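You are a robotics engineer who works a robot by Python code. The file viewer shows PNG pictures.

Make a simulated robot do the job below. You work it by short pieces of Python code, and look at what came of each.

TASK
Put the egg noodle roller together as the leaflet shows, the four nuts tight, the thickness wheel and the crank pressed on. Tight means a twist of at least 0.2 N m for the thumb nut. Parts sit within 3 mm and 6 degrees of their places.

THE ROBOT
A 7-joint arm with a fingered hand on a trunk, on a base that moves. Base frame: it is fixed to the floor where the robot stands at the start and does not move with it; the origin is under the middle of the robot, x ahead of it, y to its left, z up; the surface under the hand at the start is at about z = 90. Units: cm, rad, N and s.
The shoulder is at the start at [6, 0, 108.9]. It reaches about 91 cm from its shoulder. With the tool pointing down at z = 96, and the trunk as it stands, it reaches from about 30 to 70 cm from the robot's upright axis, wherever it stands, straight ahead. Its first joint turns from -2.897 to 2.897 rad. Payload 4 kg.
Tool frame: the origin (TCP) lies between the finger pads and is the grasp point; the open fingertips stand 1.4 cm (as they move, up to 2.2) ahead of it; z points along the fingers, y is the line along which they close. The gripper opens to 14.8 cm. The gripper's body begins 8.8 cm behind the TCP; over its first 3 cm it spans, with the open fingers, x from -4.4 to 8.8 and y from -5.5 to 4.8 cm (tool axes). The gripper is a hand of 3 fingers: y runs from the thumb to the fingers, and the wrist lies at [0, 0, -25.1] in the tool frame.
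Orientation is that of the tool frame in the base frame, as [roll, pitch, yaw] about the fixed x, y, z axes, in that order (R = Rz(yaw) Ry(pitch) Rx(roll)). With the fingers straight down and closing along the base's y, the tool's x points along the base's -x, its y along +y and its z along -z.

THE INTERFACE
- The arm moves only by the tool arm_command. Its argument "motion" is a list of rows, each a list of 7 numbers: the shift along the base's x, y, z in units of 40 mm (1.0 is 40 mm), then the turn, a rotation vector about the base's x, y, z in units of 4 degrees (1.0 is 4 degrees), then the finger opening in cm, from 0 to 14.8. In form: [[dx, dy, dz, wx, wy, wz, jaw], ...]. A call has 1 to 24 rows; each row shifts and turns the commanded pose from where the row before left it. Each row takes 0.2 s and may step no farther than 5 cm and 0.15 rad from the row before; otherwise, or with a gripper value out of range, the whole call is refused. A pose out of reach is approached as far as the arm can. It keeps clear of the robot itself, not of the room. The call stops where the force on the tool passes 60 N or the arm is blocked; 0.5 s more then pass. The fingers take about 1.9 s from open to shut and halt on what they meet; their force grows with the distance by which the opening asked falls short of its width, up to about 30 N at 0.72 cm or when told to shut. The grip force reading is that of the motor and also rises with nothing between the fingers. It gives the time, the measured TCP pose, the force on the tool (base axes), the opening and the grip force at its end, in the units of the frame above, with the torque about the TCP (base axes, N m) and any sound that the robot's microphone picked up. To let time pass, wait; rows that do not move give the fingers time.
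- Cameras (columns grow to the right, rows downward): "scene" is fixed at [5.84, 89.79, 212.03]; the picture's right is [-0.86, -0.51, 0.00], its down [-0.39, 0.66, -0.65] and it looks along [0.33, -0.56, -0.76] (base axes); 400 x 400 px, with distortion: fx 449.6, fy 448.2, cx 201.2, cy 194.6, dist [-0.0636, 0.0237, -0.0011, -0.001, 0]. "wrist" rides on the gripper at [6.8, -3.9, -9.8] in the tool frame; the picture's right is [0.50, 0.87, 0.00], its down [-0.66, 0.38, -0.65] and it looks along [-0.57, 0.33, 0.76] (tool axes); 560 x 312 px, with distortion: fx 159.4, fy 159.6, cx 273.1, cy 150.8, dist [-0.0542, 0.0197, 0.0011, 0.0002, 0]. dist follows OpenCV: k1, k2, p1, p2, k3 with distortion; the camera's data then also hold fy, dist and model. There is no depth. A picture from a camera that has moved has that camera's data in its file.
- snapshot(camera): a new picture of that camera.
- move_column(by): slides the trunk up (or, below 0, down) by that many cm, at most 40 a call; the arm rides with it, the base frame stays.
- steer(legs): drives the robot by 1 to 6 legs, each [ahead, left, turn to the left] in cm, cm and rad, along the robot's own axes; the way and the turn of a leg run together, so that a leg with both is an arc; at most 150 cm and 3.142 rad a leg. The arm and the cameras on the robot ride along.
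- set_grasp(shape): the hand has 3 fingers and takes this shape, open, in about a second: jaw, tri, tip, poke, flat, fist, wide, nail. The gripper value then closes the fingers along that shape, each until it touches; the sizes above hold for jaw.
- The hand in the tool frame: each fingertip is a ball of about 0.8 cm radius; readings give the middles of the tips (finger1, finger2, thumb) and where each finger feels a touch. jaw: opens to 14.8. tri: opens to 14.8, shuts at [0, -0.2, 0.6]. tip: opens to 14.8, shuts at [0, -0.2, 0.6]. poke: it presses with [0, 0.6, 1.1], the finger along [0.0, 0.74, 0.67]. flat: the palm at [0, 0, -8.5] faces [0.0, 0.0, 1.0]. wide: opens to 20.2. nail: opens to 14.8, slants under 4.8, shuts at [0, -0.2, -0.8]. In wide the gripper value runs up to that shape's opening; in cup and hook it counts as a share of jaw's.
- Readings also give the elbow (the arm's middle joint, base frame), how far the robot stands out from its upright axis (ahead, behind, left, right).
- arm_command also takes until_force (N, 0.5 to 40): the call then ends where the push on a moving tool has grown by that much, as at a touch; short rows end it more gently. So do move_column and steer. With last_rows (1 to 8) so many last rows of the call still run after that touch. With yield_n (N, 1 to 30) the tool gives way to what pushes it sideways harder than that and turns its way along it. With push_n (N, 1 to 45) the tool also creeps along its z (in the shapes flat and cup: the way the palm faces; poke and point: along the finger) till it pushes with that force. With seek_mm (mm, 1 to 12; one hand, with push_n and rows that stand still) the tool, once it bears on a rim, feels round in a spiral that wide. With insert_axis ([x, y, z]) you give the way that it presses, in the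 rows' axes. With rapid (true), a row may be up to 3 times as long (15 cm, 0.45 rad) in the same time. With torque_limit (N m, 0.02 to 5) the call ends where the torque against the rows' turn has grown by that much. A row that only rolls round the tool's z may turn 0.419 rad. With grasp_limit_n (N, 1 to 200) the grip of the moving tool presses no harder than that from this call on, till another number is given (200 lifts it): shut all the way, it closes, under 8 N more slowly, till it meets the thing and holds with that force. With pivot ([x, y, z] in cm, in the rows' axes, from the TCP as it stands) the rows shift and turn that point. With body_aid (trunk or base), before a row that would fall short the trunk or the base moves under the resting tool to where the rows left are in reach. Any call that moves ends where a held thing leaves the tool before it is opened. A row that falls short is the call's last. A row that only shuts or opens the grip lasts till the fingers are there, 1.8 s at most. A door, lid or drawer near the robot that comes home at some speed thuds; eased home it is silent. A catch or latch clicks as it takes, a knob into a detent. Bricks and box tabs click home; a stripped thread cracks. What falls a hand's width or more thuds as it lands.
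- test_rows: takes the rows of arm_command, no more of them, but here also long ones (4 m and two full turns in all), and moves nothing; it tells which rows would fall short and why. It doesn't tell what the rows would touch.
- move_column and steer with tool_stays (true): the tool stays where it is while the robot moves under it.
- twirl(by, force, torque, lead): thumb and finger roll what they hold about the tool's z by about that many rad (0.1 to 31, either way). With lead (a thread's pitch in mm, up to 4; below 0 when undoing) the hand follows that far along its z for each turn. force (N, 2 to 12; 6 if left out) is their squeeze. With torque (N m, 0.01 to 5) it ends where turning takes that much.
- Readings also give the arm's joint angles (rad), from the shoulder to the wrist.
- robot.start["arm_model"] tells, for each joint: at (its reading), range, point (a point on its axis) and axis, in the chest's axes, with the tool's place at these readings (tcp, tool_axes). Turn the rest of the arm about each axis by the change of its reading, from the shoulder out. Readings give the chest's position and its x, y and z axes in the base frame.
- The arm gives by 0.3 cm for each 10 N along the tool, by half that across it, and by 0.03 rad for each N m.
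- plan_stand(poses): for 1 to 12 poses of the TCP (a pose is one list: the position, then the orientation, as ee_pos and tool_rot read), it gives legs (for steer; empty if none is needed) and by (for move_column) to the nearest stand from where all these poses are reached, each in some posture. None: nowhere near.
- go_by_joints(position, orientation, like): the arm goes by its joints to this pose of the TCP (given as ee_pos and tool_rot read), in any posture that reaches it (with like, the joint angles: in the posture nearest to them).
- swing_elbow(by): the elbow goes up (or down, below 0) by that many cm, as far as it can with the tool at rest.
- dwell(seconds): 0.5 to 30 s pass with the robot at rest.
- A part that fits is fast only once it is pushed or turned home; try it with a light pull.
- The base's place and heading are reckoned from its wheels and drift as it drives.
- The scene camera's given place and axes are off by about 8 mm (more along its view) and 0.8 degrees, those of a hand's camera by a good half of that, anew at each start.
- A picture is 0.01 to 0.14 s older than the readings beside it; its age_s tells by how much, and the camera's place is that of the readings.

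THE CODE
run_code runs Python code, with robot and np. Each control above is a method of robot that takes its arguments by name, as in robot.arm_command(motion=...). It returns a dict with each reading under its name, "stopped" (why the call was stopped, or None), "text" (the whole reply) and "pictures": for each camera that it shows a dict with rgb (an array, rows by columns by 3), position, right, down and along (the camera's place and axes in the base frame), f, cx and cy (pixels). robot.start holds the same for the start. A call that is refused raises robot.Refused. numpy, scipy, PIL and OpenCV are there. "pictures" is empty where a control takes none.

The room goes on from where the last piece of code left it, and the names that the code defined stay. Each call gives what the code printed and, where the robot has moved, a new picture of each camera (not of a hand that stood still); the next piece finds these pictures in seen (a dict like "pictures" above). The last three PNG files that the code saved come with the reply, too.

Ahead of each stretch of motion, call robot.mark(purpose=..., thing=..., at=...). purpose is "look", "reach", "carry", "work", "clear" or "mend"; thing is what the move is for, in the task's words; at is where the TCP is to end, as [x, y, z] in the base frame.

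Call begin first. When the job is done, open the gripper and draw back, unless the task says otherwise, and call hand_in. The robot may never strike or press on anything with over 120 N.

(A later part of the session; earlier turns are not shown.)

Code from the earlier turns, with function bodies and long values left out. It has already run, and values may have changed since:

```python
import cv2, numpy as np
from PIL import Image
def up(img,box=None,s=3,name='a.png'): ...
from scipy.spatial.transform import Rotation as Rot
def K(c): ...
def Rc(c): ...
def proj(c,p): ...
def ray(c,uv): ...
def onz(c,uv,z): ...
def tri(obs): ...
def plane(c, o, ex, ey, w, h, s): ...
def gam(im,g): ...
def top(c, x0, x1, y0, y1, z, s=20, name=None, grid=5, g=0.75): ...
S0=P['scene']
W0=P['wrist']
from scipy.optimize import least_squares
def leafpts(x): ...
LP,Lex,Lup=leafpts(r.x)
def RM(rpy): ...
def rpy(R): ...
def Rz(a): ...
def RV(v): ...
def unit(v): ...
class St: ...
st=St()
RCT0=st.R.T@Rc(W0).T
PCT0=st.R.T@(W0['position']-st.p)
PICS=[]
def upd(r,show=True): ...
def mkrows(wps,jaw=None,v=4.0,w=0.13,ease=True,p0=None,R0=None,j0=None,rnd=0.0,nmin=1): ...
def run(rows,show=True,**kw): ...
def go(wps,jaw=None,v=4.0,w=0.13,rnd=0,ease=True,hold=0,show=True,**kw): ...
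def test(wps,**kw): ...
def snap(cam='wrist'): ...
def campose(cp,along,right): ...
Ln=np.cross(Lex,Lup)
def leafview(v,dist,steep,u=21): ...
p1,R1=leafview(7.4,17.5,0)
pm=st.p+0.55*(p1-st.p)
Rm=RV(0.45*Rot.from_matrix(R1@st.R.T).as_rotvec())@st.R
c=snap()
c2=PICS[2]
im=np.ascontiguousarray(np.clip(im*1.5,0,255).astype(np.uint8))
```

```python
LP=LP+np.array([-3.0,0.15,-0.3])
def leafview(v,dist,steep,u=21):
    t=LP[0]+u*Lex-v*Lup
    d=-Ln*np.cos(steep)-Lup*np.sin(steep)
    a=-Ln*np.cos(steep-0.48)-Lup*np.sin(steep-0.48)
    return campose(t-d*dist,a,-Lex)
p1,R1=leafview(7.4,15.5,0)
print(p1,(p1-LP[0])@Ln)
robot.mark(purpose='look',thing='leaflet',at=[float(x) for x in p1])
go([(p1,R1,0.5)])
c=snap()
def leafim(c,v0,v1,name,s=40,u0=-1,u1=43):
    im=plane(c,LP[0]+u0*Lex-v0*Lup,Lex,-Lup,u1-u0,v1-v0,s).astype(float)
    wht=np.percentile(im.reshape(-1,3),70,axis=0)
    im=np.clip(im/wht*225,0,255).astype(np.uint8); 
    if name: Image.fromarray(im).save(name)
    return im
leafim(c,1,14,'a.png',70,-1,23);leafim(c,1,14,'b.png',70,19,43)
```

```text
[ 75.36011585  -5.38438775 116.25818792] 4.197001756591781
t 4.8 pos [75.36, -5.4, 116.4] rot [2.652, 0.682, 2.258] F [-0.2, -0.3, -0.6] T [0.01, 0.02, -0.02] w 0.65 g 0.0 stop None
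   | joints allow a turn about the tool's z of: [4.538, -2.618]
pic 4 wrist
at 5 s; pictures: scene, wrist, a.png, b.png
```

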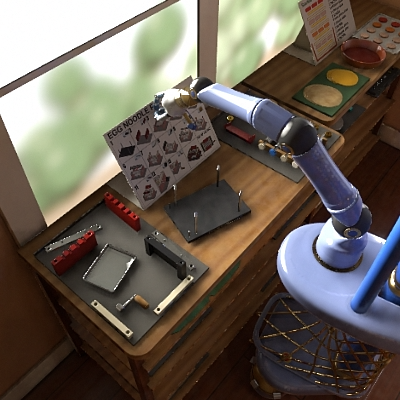

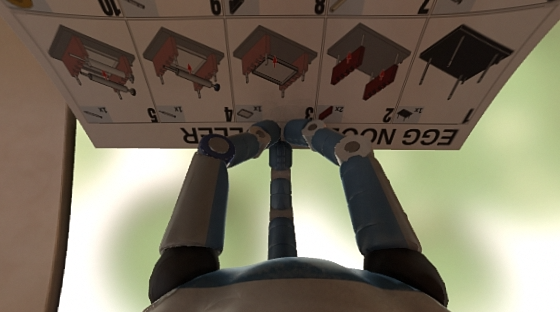

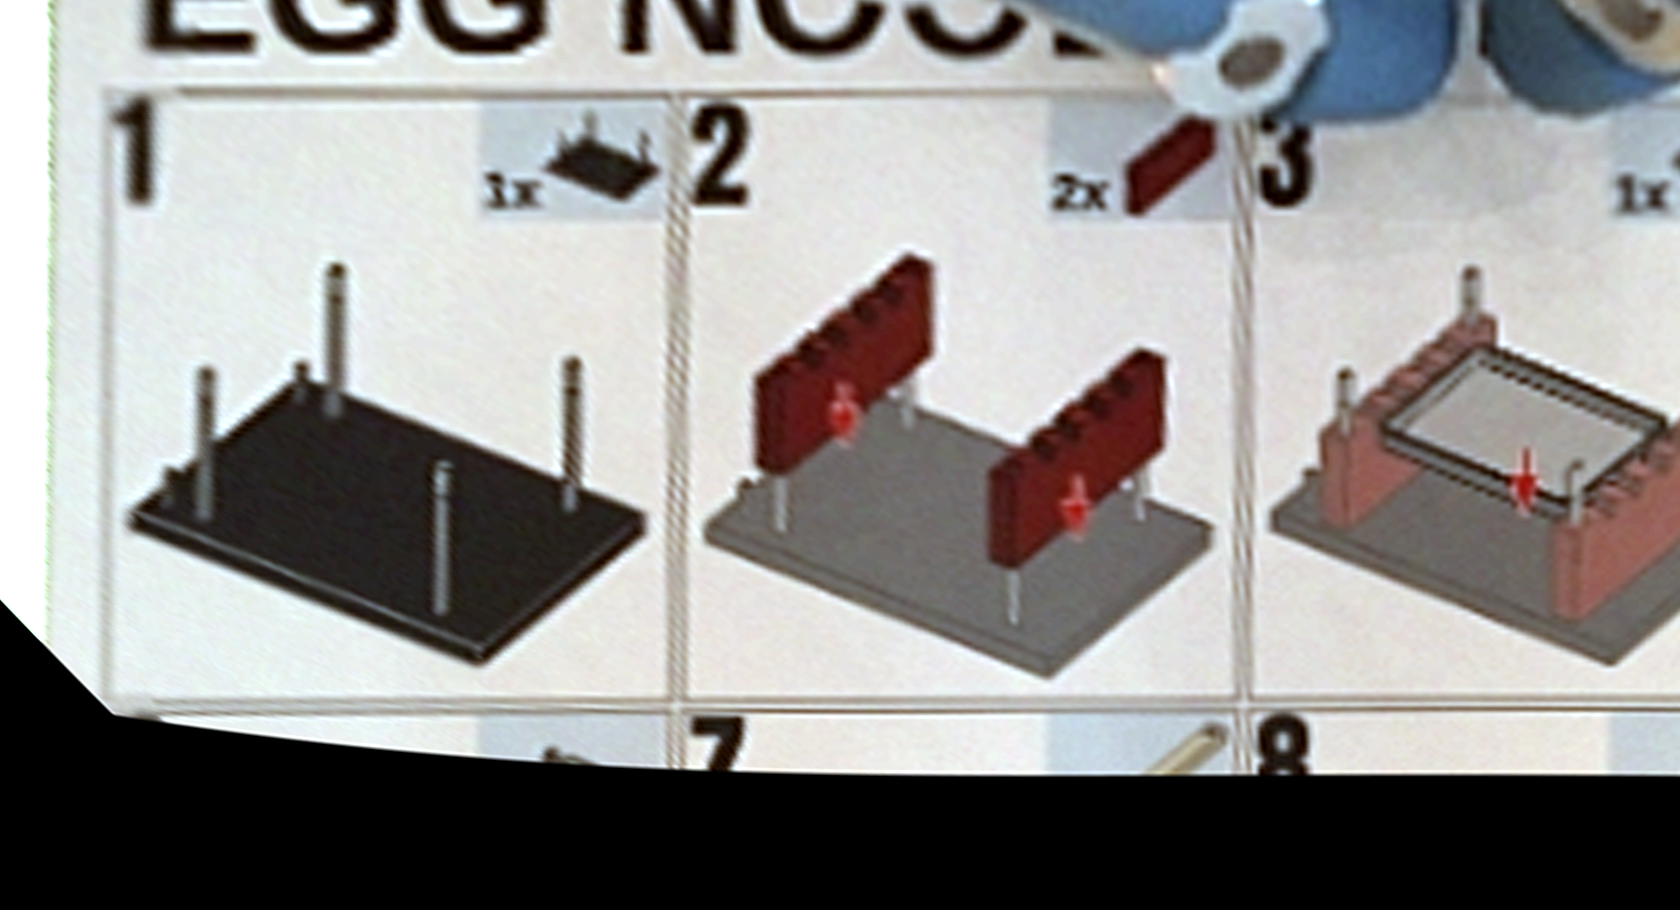

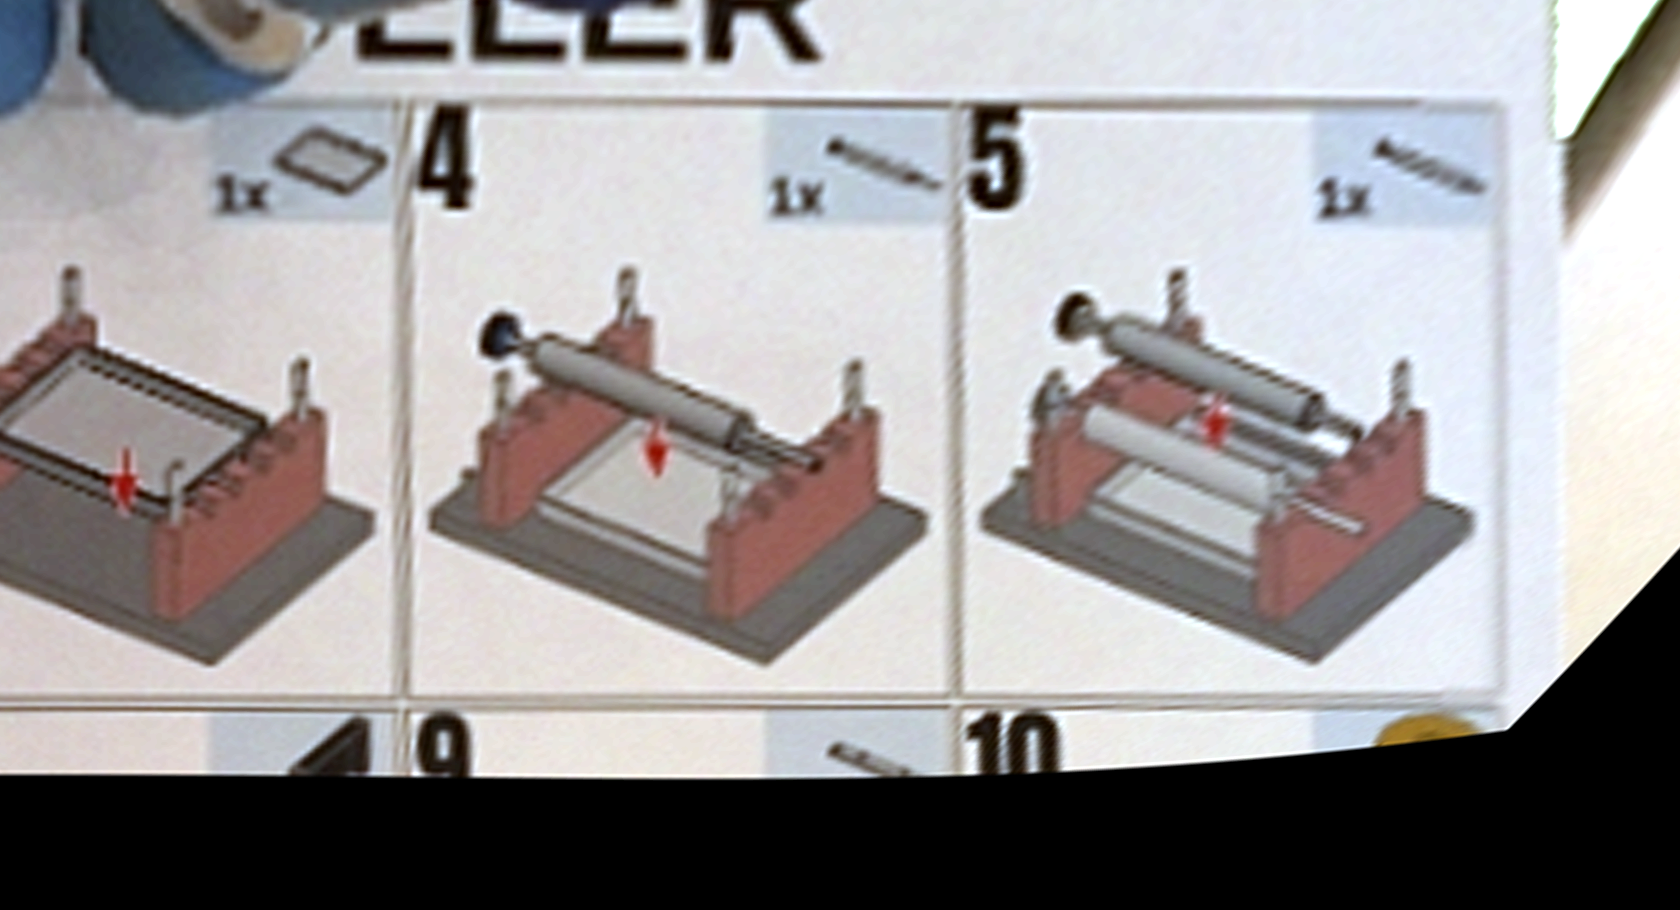

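```python
p2,R2=leafview(15.9,15.0,0.08); p3,R3=leafview(24.6,15.5,0.36)
for p,R in((p2,R2),(p3,R3)): print(p,(p+R@[0,0,.6]-LP[0])@Ln,p+R@PCT0)
robot.mark(purpose='look',thing='leaflet',at=[float(x) for x in p2])
go([(p2,R2)])
c=snap()
leafim(c,10,22,'a.png',70,-1,23);leafim(c,10,22,'b.png',70,19,43)
```

```text
[ 72.10526431  -4.78781755 108.67253155] 2.6809585872390684 [ 59.92396064  -2.59455109 110.65385009]
[ 69.28065602  -4.27010511 101.26653538] 1.520945501094085 [ 58.11205262  -2.26245289 106.59117909]
t 6.0 pos [72.2, -4.42, 108.61] rot [2.721, 0.621, 2.3] F [0.0, 0.4, 0.5] T [0.0, 0.0, -0.03] w 0.65 g 0.0 stop None
   | joints allow a turn about the tool's z of: [4.712, -2.793]
pic 5 wrist
at 6 s; pictures: scene, wrist, a.png, b.png
```

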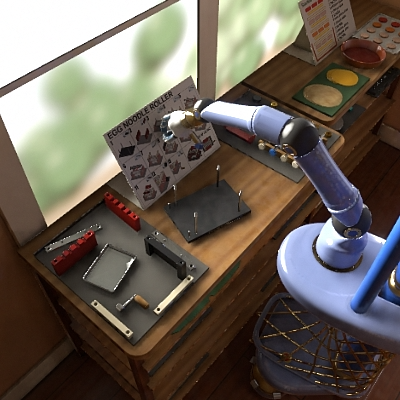

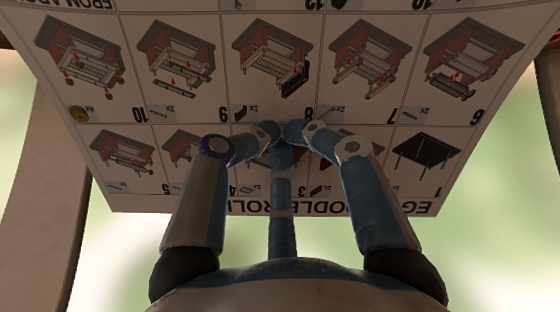

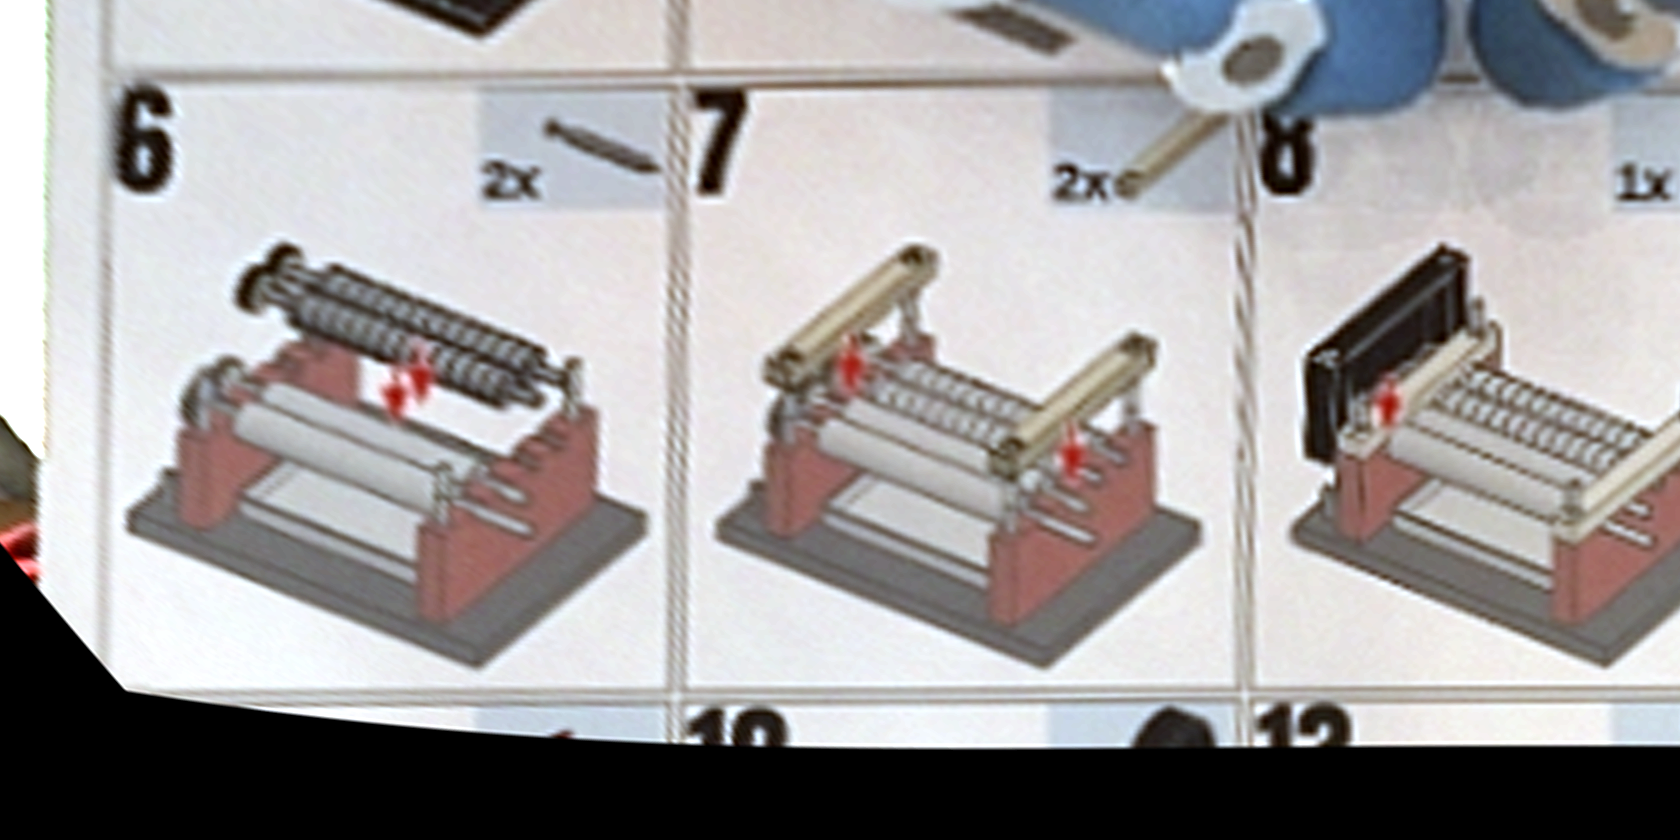

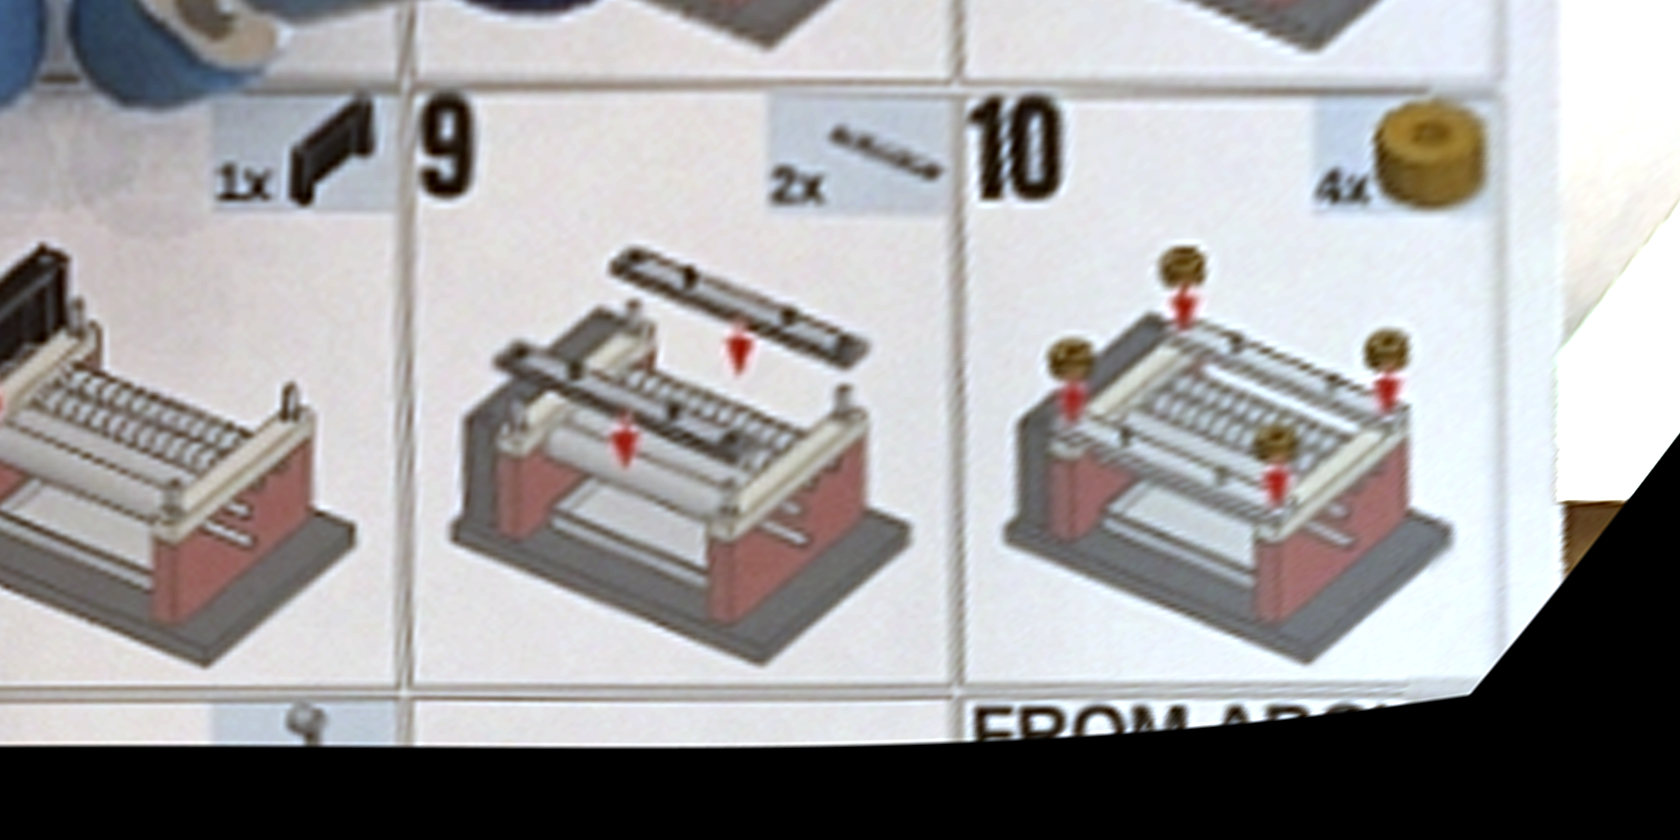

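```python
p3,R3=leafview(24.6,16.5,0.34)
print(p3,(p3+R3@[0,0,.6]-LP[0])@Ln,p3+R3@PCT0)
robot.mark(purpose='look',thing='leaflet',at=[float(x) for x in p3])
go([(p3,R3)])
c=snap()
leafim(c,19,30,'a.png',90,0,18);leafim(c,19,30,'b.png',90,15,33);leafim(c,19,30,'c.png',90,24,42)
```

```text
[ 68.51153673  -4.12913596 102.05759801] 2.5876946583519866 [ 57.2404246   -2.10269528 107.15424098]
t 7.2 pos [68.45, -4.22, 102.03] rot [2.887, 0.405, 2.38] F [0.3, 0.1, 0.2] T [0.01, 0.02, 0.0] w 0.65 g 0.1 stop None
   | joints allow a turn about the tool's z of: [4.538, -2.793]
pic 6 wrist
at 7 s; pictures: scene, wrist, a.png, b.png, c.png
```

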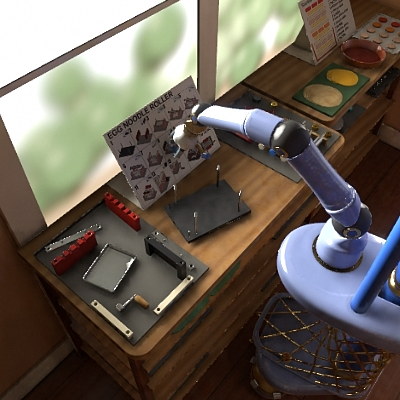

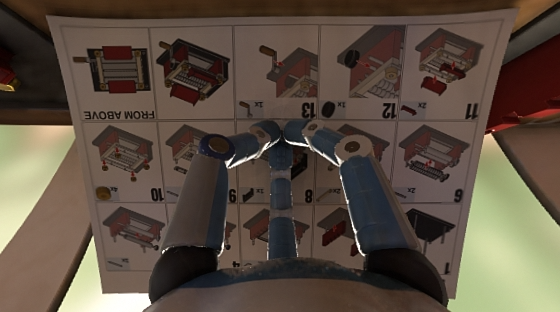

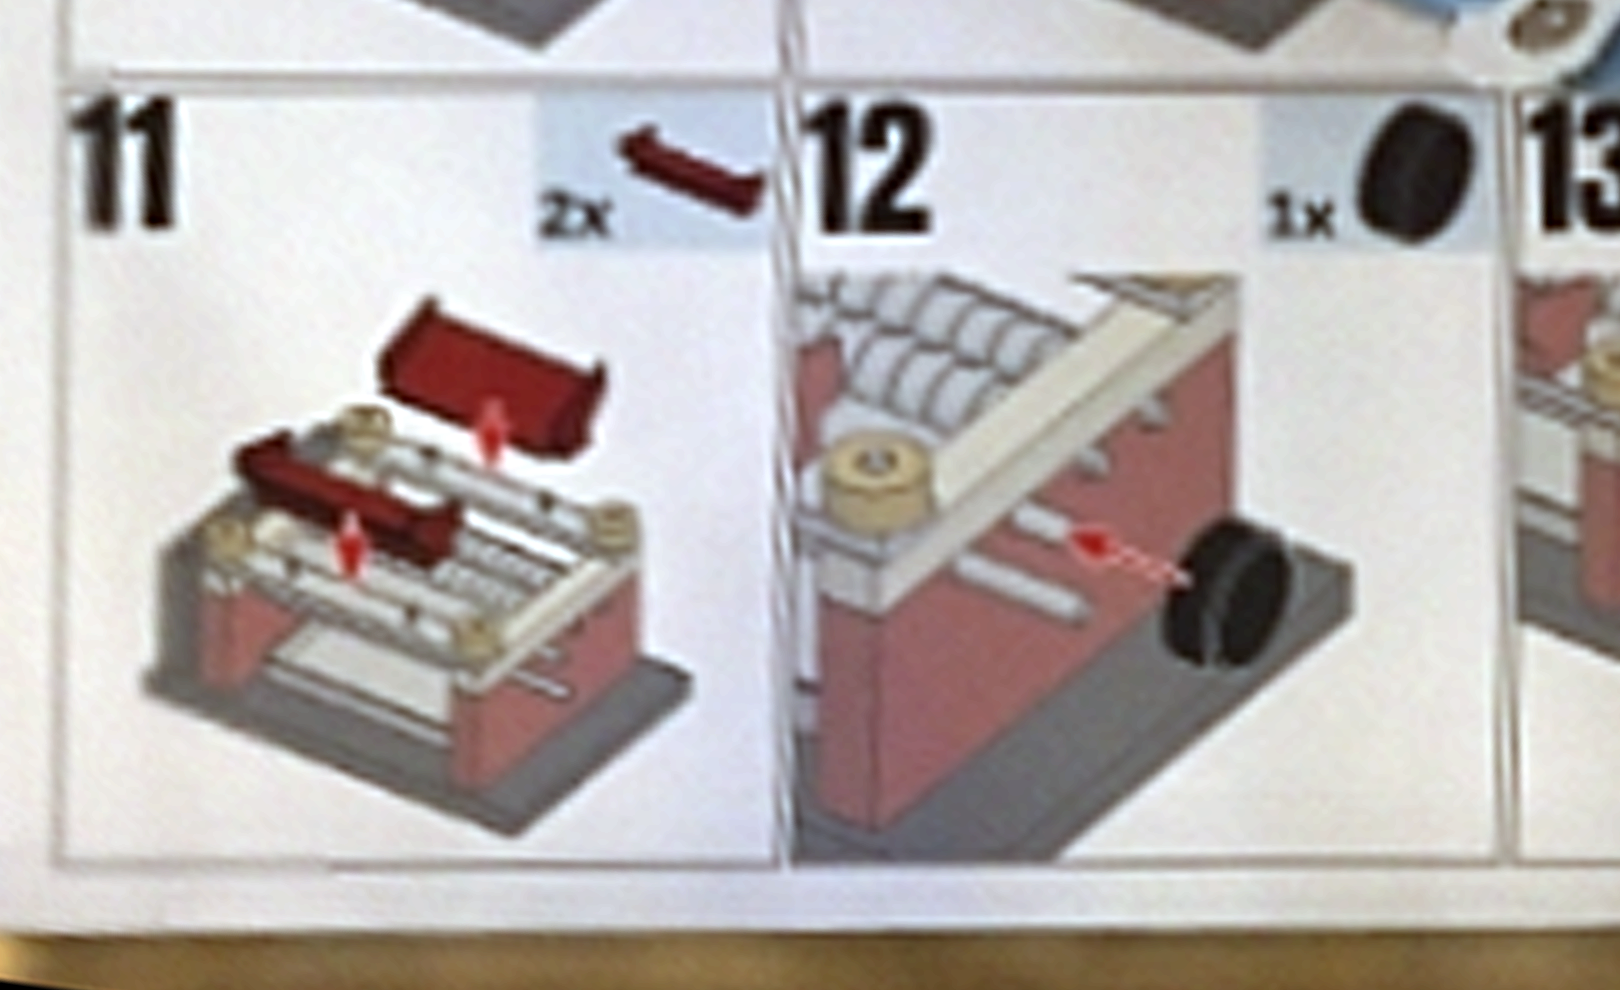

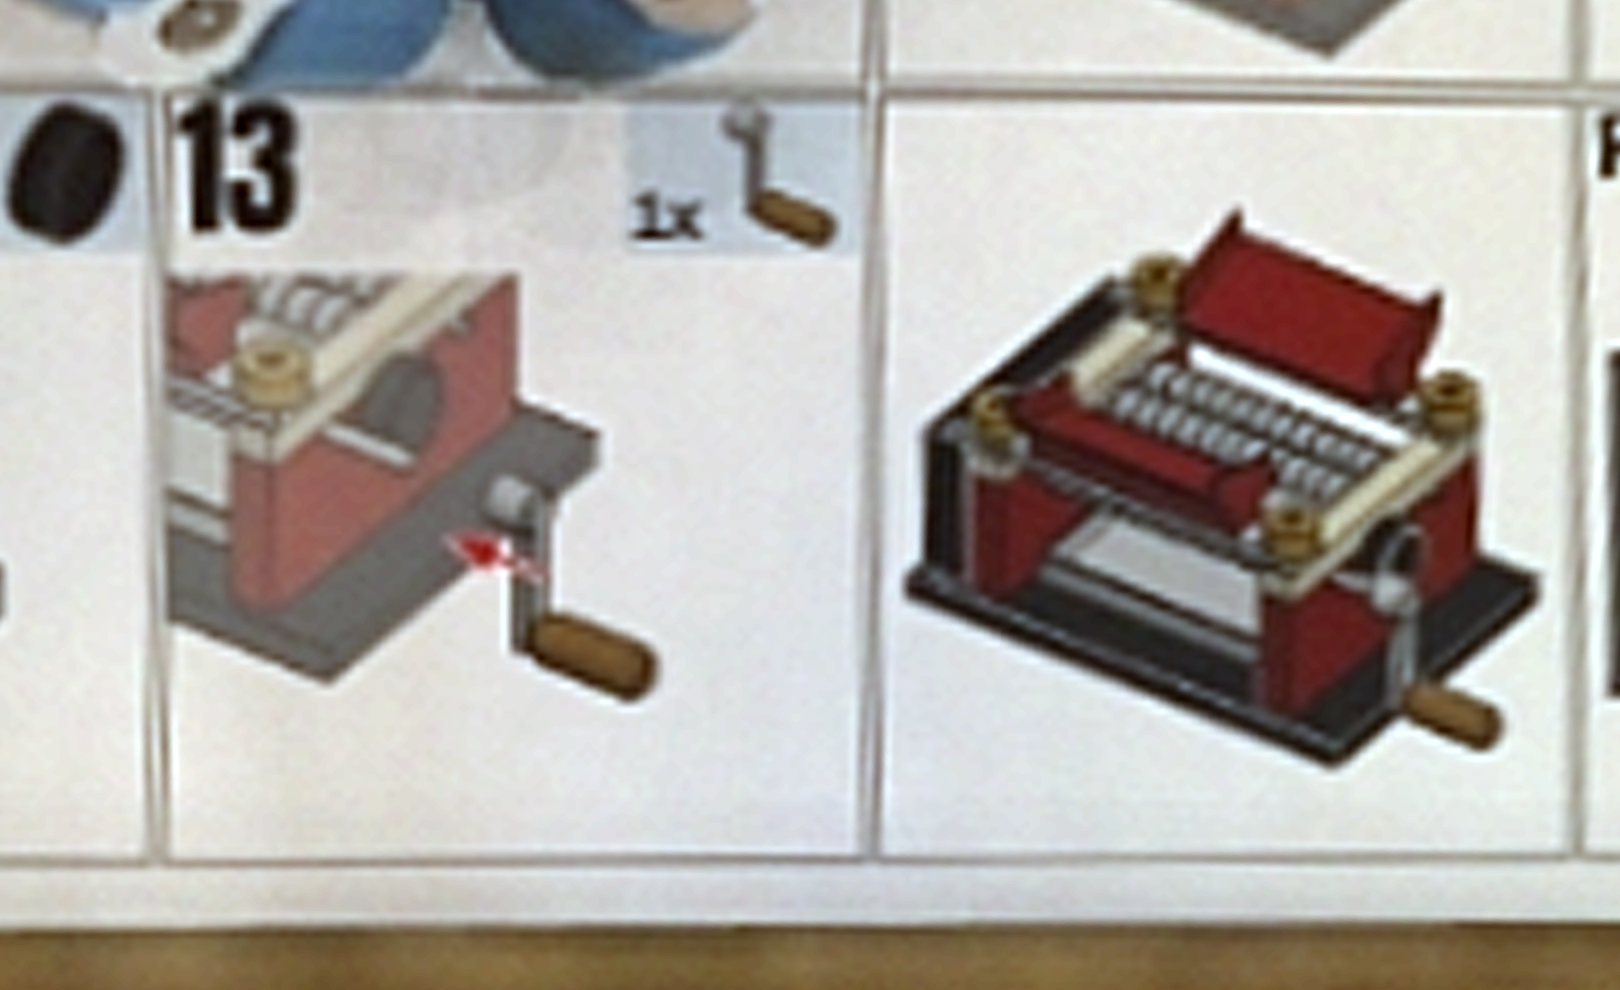

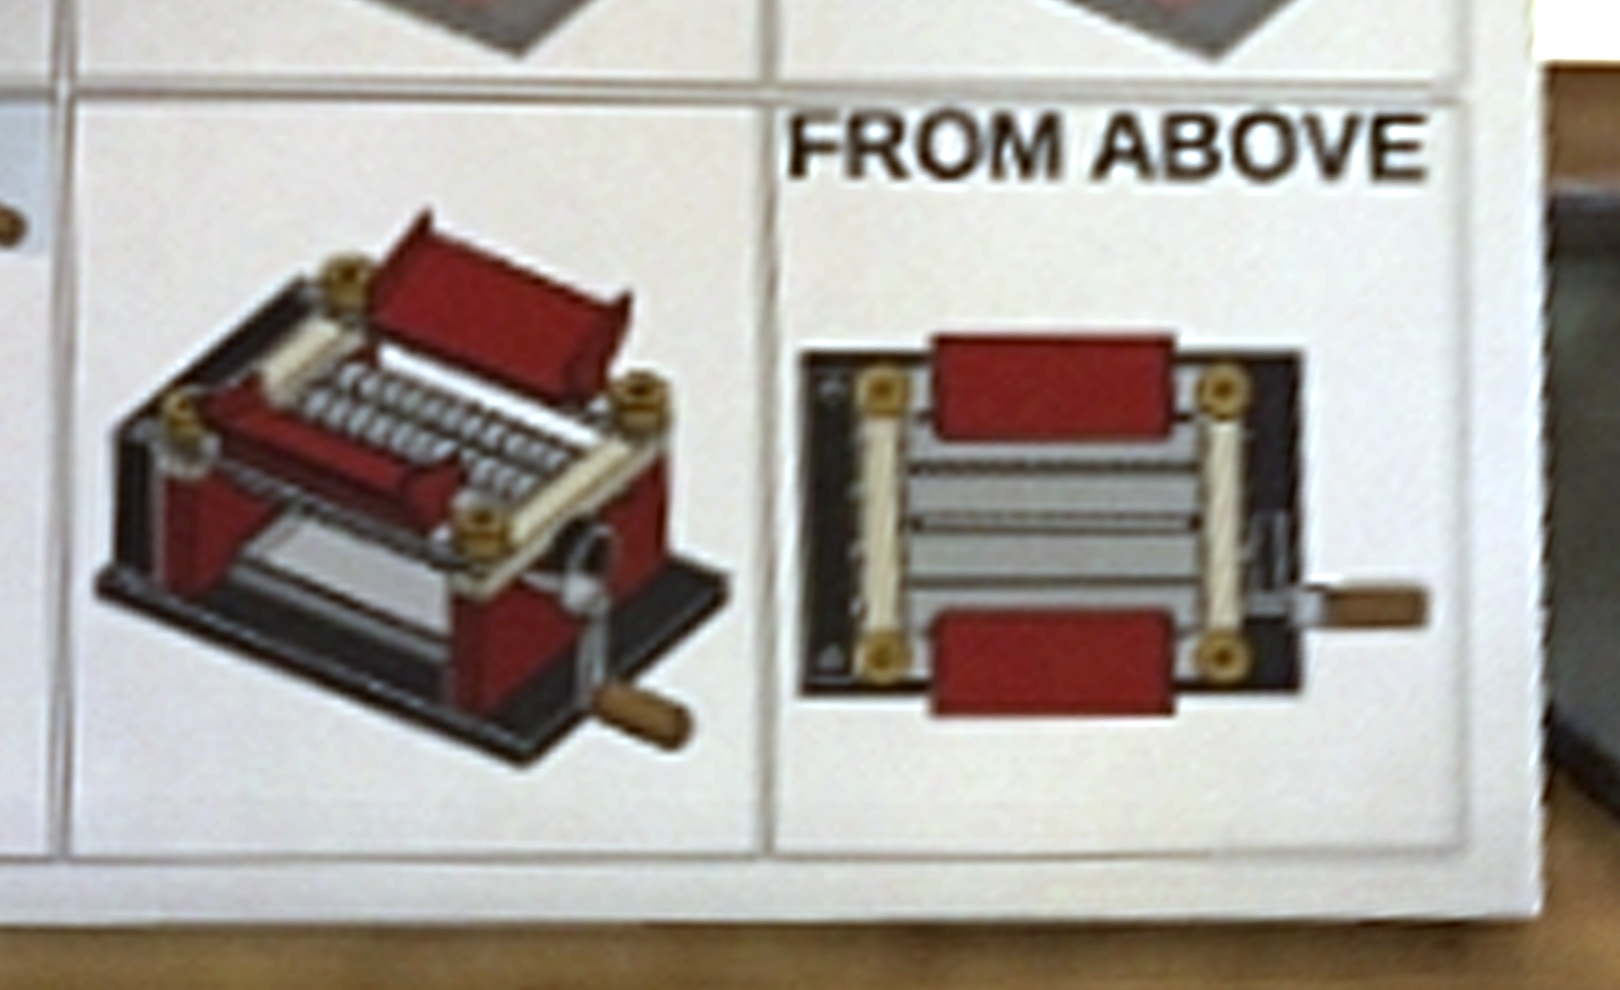

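```python
print(st.r['text'])
def handmask(i):
    m=np.zeros((312,560),np.uint8)
    if i==1:
        for poly in ([(145,70),(195,70),(200,180),(225,245),(225,312),(135,312),(130,130)],[(265,183),(293,183),(300,260),(262,260)],[(372,70),(425,70),(452,130),(450,312),(360,312),(365,230),(385,160)],[(140,312),(190,270),(280,252),(400,268),(450,312)]): cv2.fillPoly(m,[np.array(poly)],1)
    else:
        cv2.fillPoly(m,[np.array([(186,135),(205,126),(245,116),(275,114),(320,113),(370,130),(392,170),(430,250),(452,312),(140,312),(153,245)])],1)
    return m
SC=20.
def rect(c,mask=None):
    im=plane(c,LP[0]-1*Lex+1*Lup,Lex,-Lup,44,32,SC)
    g=cv2.cvtColor(im,cv2.COLOR_RGB2GRAY).astype(np.float32)
    cc=dict(c); ok=np.full(c['rgb'].shape[:2],255,np.uint8); ok[:2]=0;ok[-2:]=0;ok[:,:2]=0;ok[:,-2:]=0
    if mask is not None: ok[mask>0]=0
    cc['rgb']=ok; v=plane(cc,LP[0]-1*Lex+1*Lup,Lex,-Lup,44,32,SC)>250
    return g,v
ids=[1,2,4,5,6,0]
RE={i:rect(PICS[i],handmask(i) if i else None) for i in ids}
def l2w(x,y): return LP[0]+(x/SC-1)*Lex-(y/SC-1)*Lup
def match(a,b,x,y,h=26,s=22,blur=0):
    ga,va=RE[a];gb,vb=RE[b]
    if x-h-s<0 or y-h-s<0 or x+h+s>=ga.shape[1] or y+h+s>=ga.shape[0]: return None
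    if not va[y-h:y+h+1,x-h:x+h+1].all(): return None
    A=cv2.GaussianBlur(ga,(0,0),blur)[y-h:y+h+1,x-h:x+h+1]; B=cv2.GaussianBlur(gb,(0,0),1.0)[y-h-s:y+h+s+1,x-h-s:x+h+s+1]
    m=cv2.matchTemplate(B,A,cv2.TM_CCOEFF_NORMED); j,i=np.unravel_index(m.argmax(),m.shape)
    if m.max()<0.85 or i in(0,2*s) or j in(0,2*s): return None
    dx=.5*(m[j,i-1]-m[j,i+1])/(m[j,i-1]-2*m[j,i]+m[j,i+1]); dy=.5*(m[j-1,i]-m[j+1,i])/(m[j-1,i]-2*m[j,i]+m[j+1,i])
    X,Y=x+i-s,y+j-s
    if not vb[Y-h:Y+h+1,X-h:X+h+1].all(): return None
    return X+dx,Y+dy
TR=[]
for a,(y0,y1) in((4,(20,260)),(5,(260,435)),(6,(435,620))):
    g,v=RE[a]; mk=cv2.erode(v.astype(np.uint8),np.ones((55,55)))*255; mk[:y0]=0; mk[y1:]=0; mk[:,:50]=0; mk[:,-50:]=0
    pts=cv2.goodFeaturesToTrack(cv2.GaussianBlur(g,(0,0),2),60,0.05,28,mask=mk,blockSize=15).reshape(-1,2).astype(int)
    for x,y in pts:
        o={a:proj(PICS[a],l2w(x,y))}
        for b in ids:
            if b==a: continue
            m=match(a,b,x,y,blur={0:3,1:2.5,2:1.8}.get(b,1.0),s=22 if b else 45)
            if m: o[b]=proj(PICS[b],l2w(*m))
        if len([k for k in o if k])>1: TR.append((l2w(x,y),o))
print(len(TR),{i:sum(i in o for _,o in TR) for i in ids})
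for i in (1,2,4,5,6):
    c=PICS[i]; print(i,(c['tR'].T@(c['position']-c['tp'])).round(3),Rot.from_matrix(c['tR'].T@Rc(c).T@RCT0.T).as_rotvec().round(4),c['base'])
```

```text
clock: 7.2
ee_pos: [68.45, -4.22, 102.03]
tool_rot: [2.887, 0.405, 2.38]
force: [0.3, 0.1, 0.2]
ft_torque: [0.01, 0.02, 0.0]
gripper_width: 0.65
gripper_force: 0.1
shape: jaw
fingertips: [[0.89, 0.43, 0.51], [-0.99, 0.45, 0.5], [-0.01, -1.07, 0.66]]
joint angles: [-0.353, 0.614, -0.588, 1.492, 0.449, 0.674, -1.218]
elbow: [27.36, 5.64, 134.63]
joints allow a turn about the tool's z of: [4.538, -2.793]
trunk travel left (down, up): [-52.4, 6.6]
robot x, y, heading: [-0.39, 0.04, -0.001]
stands out: [71.9, 28.5, 32.0, 26.1]
chest position: [0.04, -0.05, 109.02]
chest axes: [[1.0, 0.0, -0.0002], [0.0, 1.0, -0.0001], [0.0002, 0.0001, 1.0]]
94 {1: 56, 2: 46, 4: 19, 5: 42, 6: 63, 0: 39}
1 [ 6.789 -3.969 -9.761] [0. 0. 0.] [-0.39, 0.04, -0.001]
2 [ 6.852 -3.939 -9.954] [ 0.0001 -0.0023 -0.0017] [-0.39, 0.04, -0.001]
4 [ 6.919 -3.866 -9.857] [ 0.0001 -0.0031  0.0007] [-0.39, 0.04, -0.001]
5 [ 6.79  -4.002 -9.873] [-0.0009 -0.0016 -0.0002] [-0.39, 0.04, -0.001]
6 [ 6.833 -3.898 -9.809] [-0.0007 -0.0006 -0.0001] [-0.39, 0.04, -0.001]
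at 7 s; pictures: none, as the robot has not moved
```

```python
for k in range(3):
    r=robot.snapshot(camera='wrist'); c=r['pictures']['wrist']
    print({a:b for a,b in r.items() if a not in('pictures',)})
    print(c['position'],c['along'],c['right'],c['age_s'],np.abs(c['rgb'].astype(int)-PICS[6]['rgb']).mean())
print(PICS[6]['position'],PICS[6]['along'],st.r['pictures']['wrist']['position'],st.r['pictures']['wrist']['along'],seen['wrist']['position'])
```

```text
{'stopped': None, 'text': 'taken', 'taken': ''}
[ 57.17  -2.09 107.16] [ 0.9117 -0.1683 -0.3748] [0.1833 0.983  0.0042] 0.021 6.377623244810745
{'stopped': None, 'text': 'taken', 'taken': ''}
[ 57.17  -2.09 107.16] [ 0.9117 -0.1683 -0.3748] [0.1833 0.983  0.0042] 0.021 4.839722603785104
{'stopped': None, 'text': 'taken', 'taken': ''}
[ 57.17  -2.09 107.16] [ 0.9117 -0.1683 -0.3748] [0.1833 0.983  0.0042] 0.021 6.329578754578755
Traceback (most recent call last):
  File "code11", line 6, in <module>
    print(PICS[6]['position'],PICS[6]['along'],st.r['pictures']['wrist']['position'],st.r['pictures']['wrist']['along'],seen['wrist']['position'])
                                               ~~~~~~~~~~~~~~~~^^^^^^^^^
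KeyError: 'wrist'
at 7 s; pictures: none, as the robot has not moved
```

```python
def snap(cam='wrist',n=6):
    cs=[robot.snapshot(camera=cam)['pictures'][cam] for _ in range(n)]
    c=dict(cs[-1]); c['rgb']=np.round(np.mean([x['rgb'] for x in cs],0)).astype(np.uint8)
    c.update(tp=st.p.copy(),tR=st.R.copy(),cam=cam,base=st.r['robot x, y, heading'],tips=st.r['fingertips'],q=st.r['joint angles'],id=len(PICS))
    PICS.append(c); print('pic',len(PICS)-1,cam); return c
def ortho(R): u,_,vt=np.linalg.svd(R); return u@vt
def corr(c,x):
    R=ortho(Rc(c)); d=dict(c); d['position']=c['position']+R.T@x[:3]; R2=RV(x[3:6]).T@R
    d['right'],d['down'],d['along']=R2; return d
def res(x,pp=0.05,pr=0.0012):
    he=x[:6]; pl=x[6:9]; dp=x[9:39].reshape(5,6); uv=x[39:].reshape(-1,2)
    X=LP[0]+uv[:,:1]*Lex-uv[:,1:]*Lup+(pl[0]+pl[1]*(uv[:,:1]-21)+pl[2]*(uv[:,1:]-15))*Ln
    out=[]
    for k,i in enumerate((1,2,4,5,6)):
        c=corr(PICS[i],he+dp[k]); idx=[n for n,(_,o) in enumerate(TR) if i in o]
        out.append(((proj(c,X[idx])-np.array([TR[n][1][i] for n in idx]))/0.15).ravel())
    out.append(he[:3]/0.4); out.append(he[3:]/0.007); out.append((dp[:,:3]/pp).ravel()); out.append((dp[:,3:]/pr).ravel())
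    res.X=X
    return np.concatenate(out)
uv0=np.array([[(p-LP[0])@Lex,-(p-LP[0])@Lup] for p,_ in TR])
for pp,pr in((0.002,0.00005),(0.05,0.0012)):
    r=least_squares(res,np.r_[np.zeros(39),uv0.ravel()],loss='soft_l1',args=(pp,pr),x_scale='jac')
    cov=np.linalg.inv(r.jac.T@r.jac)
    print('he',r.x[:6].round(4),'sd',np.sqrt(np.diag(cov))[:6].round(4),'pl',r.x[6:9].round(4),'med',np.median(np.abs(r.fun))*.15,r.cost)
    print(r.x[9:39].reshape(5,6).round(4))
```

```text
he [-1.0139e+00 -4.6190e-01 -2.4620e-01 -2.1000e-03  5.0000e-04 -3.4000e-03] sd [0.0834 0.0436 0.0516 0.0009 0.0012 0.0008] pl [-0.2048 -0.0136  0.0036] med 0.04589477163155209 101.59257915762481
[[ 0.0011 -0.0002  0.0001  0.      0.0001 -0.    ]
 [-0.0011  0.0005  0.0003 -0.     -0.     -0.    ]
 [ 0.      0.0005 -0.0014  0.      0.      0.    ]
 [ 0.0101 -0.007   0.0394  0.      0.      0.0001]
 [-0.0153  0.0013 -0.0017 -0.     -0.0001 -0.    ]]
he [-0.346  -0.2133 -0.1336 -0.0056 -0.007  -0.0064] sd [0.3139 0.2453 0.1583 0.0028 0.0028 0.0027] pl [-0.2509 -0.0032 -0.0037] med 0.02752199519328258 30.081515536799877
[[ 0.0102 -0.0032  0.0043  0.0003  0.0003 -0.0008]
 [-0.0091  0.0242  0.0004 -0.0008 -0.      0.0006]
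 [ 0.0021 -0.0022 -0.0126  0.0002  0.0003  0.0004]
 [ 0.0292 -0.0195  0.0562  0.0003 -0.0006 -0.0003]
 [-0.0425 -0.0012 -0.0413 -0.0002 -0.0002 -0.    ]]
at 7 s; pictures: none, as the robot has not moved
```

```python
class View:
    def __init__(s,c,box=None,sc=3,g=0.75,gain=1.0):
        s.c=c; h,w=c['rgb'].shape[:2]; s.box=box or (0,0,w,h); s.sc=sc
        x0,y0,x1,y1=s.box
        M=np.array([[sc,0,-x0*sc],[0,sc,-y0*sc]],float)
        im=cv2.warpAffine(c['rgb'],M,(int((x1-x0)*sc),int((y1-y0)*sc)),flags=cv2.INTER_CUBIC)
        s.im=np.ascontiguousarray(np.clip(255*(im/255.*gain)**g,0,255).astype(np.uint8))
    def px(s,uv): return (np.asarray(uv,float)-s.box[:2])*s.sc
    def line(s,pts,col=(0,255,0),closed=False):
        pts=np.array(pts,float)
        if closed: pts=np.r_[pts,pts[:1]]
        if len(pts)<12: pts=np.concatenate([np.linspace(pts[i],pts[i+1],8) for i in range(len(pts)-1)])
        u=proj(s.c,pts)
        if (np.abs(u)>3000).any(): return s
        cv2.polylines(s.im,[np.round(s.px(u)*16).astype(np.int32)],False,col,1,cv2.LINE_AA,4); return s
    def circ(s,p,r,n=(0,0,1),col=(0,255,0)):
        n=unit(n); a=unit(np.cross(n,[.3,.5,.81])); b=np.cross(n,a); t=np.linspace(0,2*np.pi,33)[:,None]
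        return s.line(np.array(p)+r*(np.cos(t)*a+np.sin(t)*b),col)
    def ball(s,p,r,col=(0,255,0)): return s.circ(p,r,np.array(p)-s.c['position'],col)
    def pt(s,p,col=(0,255,255)):
        u=s.px(proj(s.c,p))
        if np.abs(u).max()<1e4: cv2.drawMarker(s.im,(int(round(u[0])),int(round(u[1]))),col,cv2.MARKER_CROSS,9,1)
        return s
    def ticks(s,step=10):
        x0,y0,x1,y1=s.box
        for x in range(int(np.ceil(x0/step))*step,int(x1),step):
            X=int((x-x0)*s.sc); cv2.line(s.im,(X,0),(X,6),(255,255,0),1); cv2.putText(s.im,str(x),(X-12,18),0,.38,(255,255,0),1)
        for y in range(int(np.ceil(y0/step))*step,int(y1),step):
            Y=int((y-y0)*s.sc); cv2.line(s.im,(0,Y),(6,Y),(255,255,0),1); cv2.putText(s.im,str(y),(8,Y+4),0,.38,(255,255,0),1)
        return s
    def save(s,n='v.png'): Image.fromarray(s.im).save(n); return s
def toolcam(c,he=np.zeros(6)):
    d=dict(c); d['position']=np.array([6.82,-3.93,-9.83]); d['right'],d['down'],d['along']=RCT0.T; return corr(d,he)
for i,n,box in((1,'a.png',(130,60,450,230)),(2,'b.png',(220,100,340,190))):
    v=View(toolcam(PICS[i]),box,5 if i==1 else 10)
    for t in PICS[i]['tips']: v.ball(t,0.8).pt(t)
    v.ticks().save(n)
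```

```text
at 7 s; pictures: a.png, b.png
```

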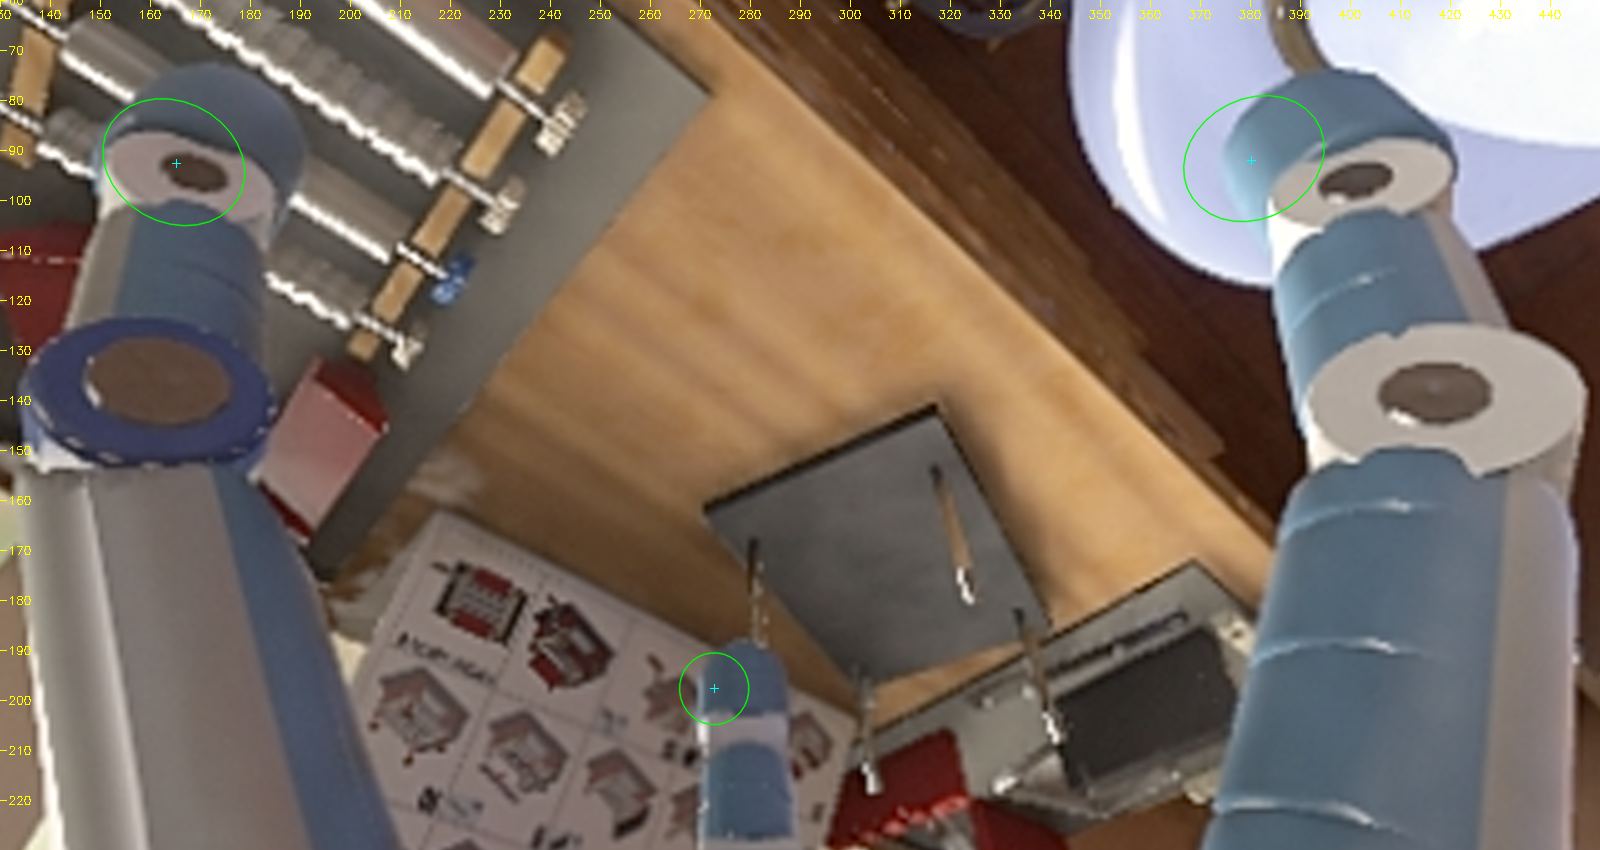

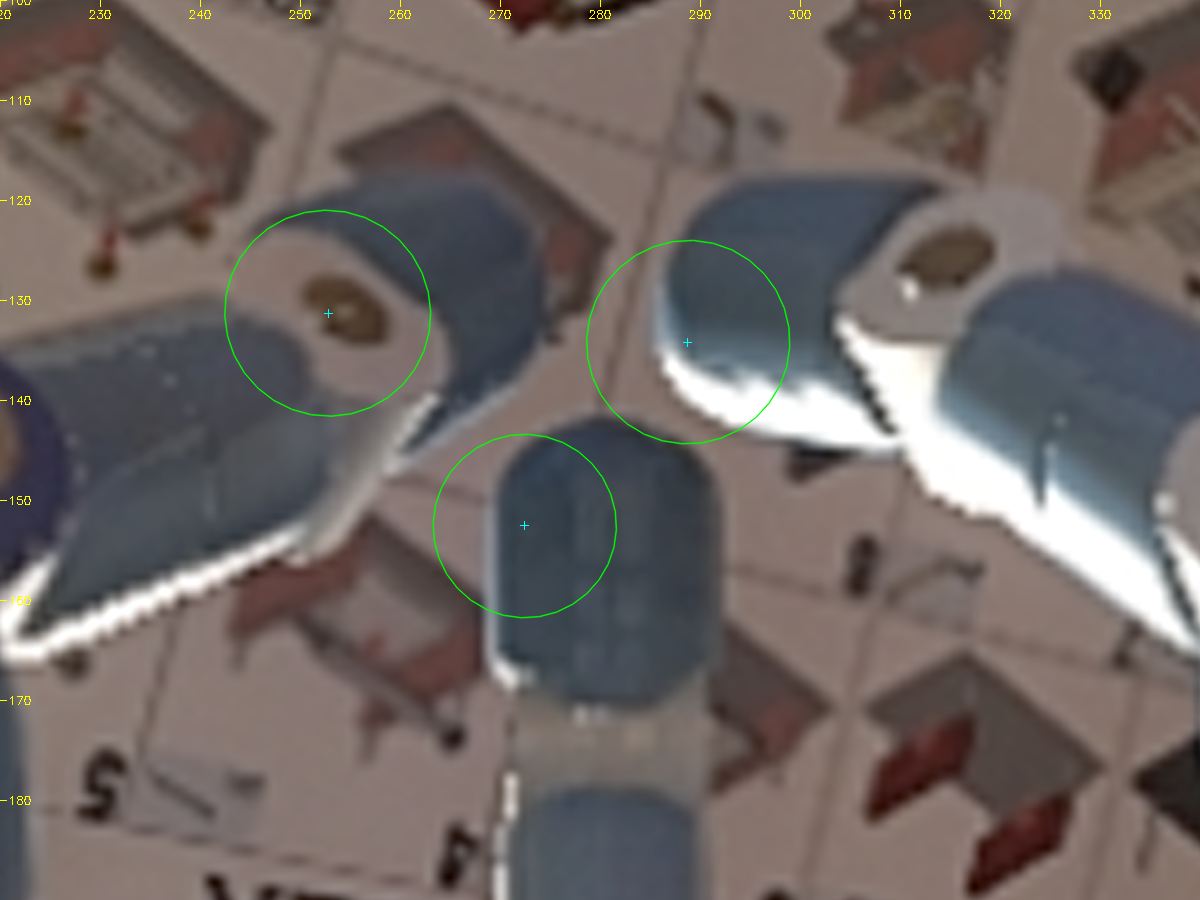

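```python
View(PICS[2],(300,0,560,180),6,0.65).ticks().save('a.png')
View(PICS[1],(255,125,405,245),10,0.65).ticks().save('b.png')
View(PICS[3],(150,155,260,250),12,0.7).ticks().save('c.png')
```

```text
at 7 s; pictures: a.png, b.png, c.png
```

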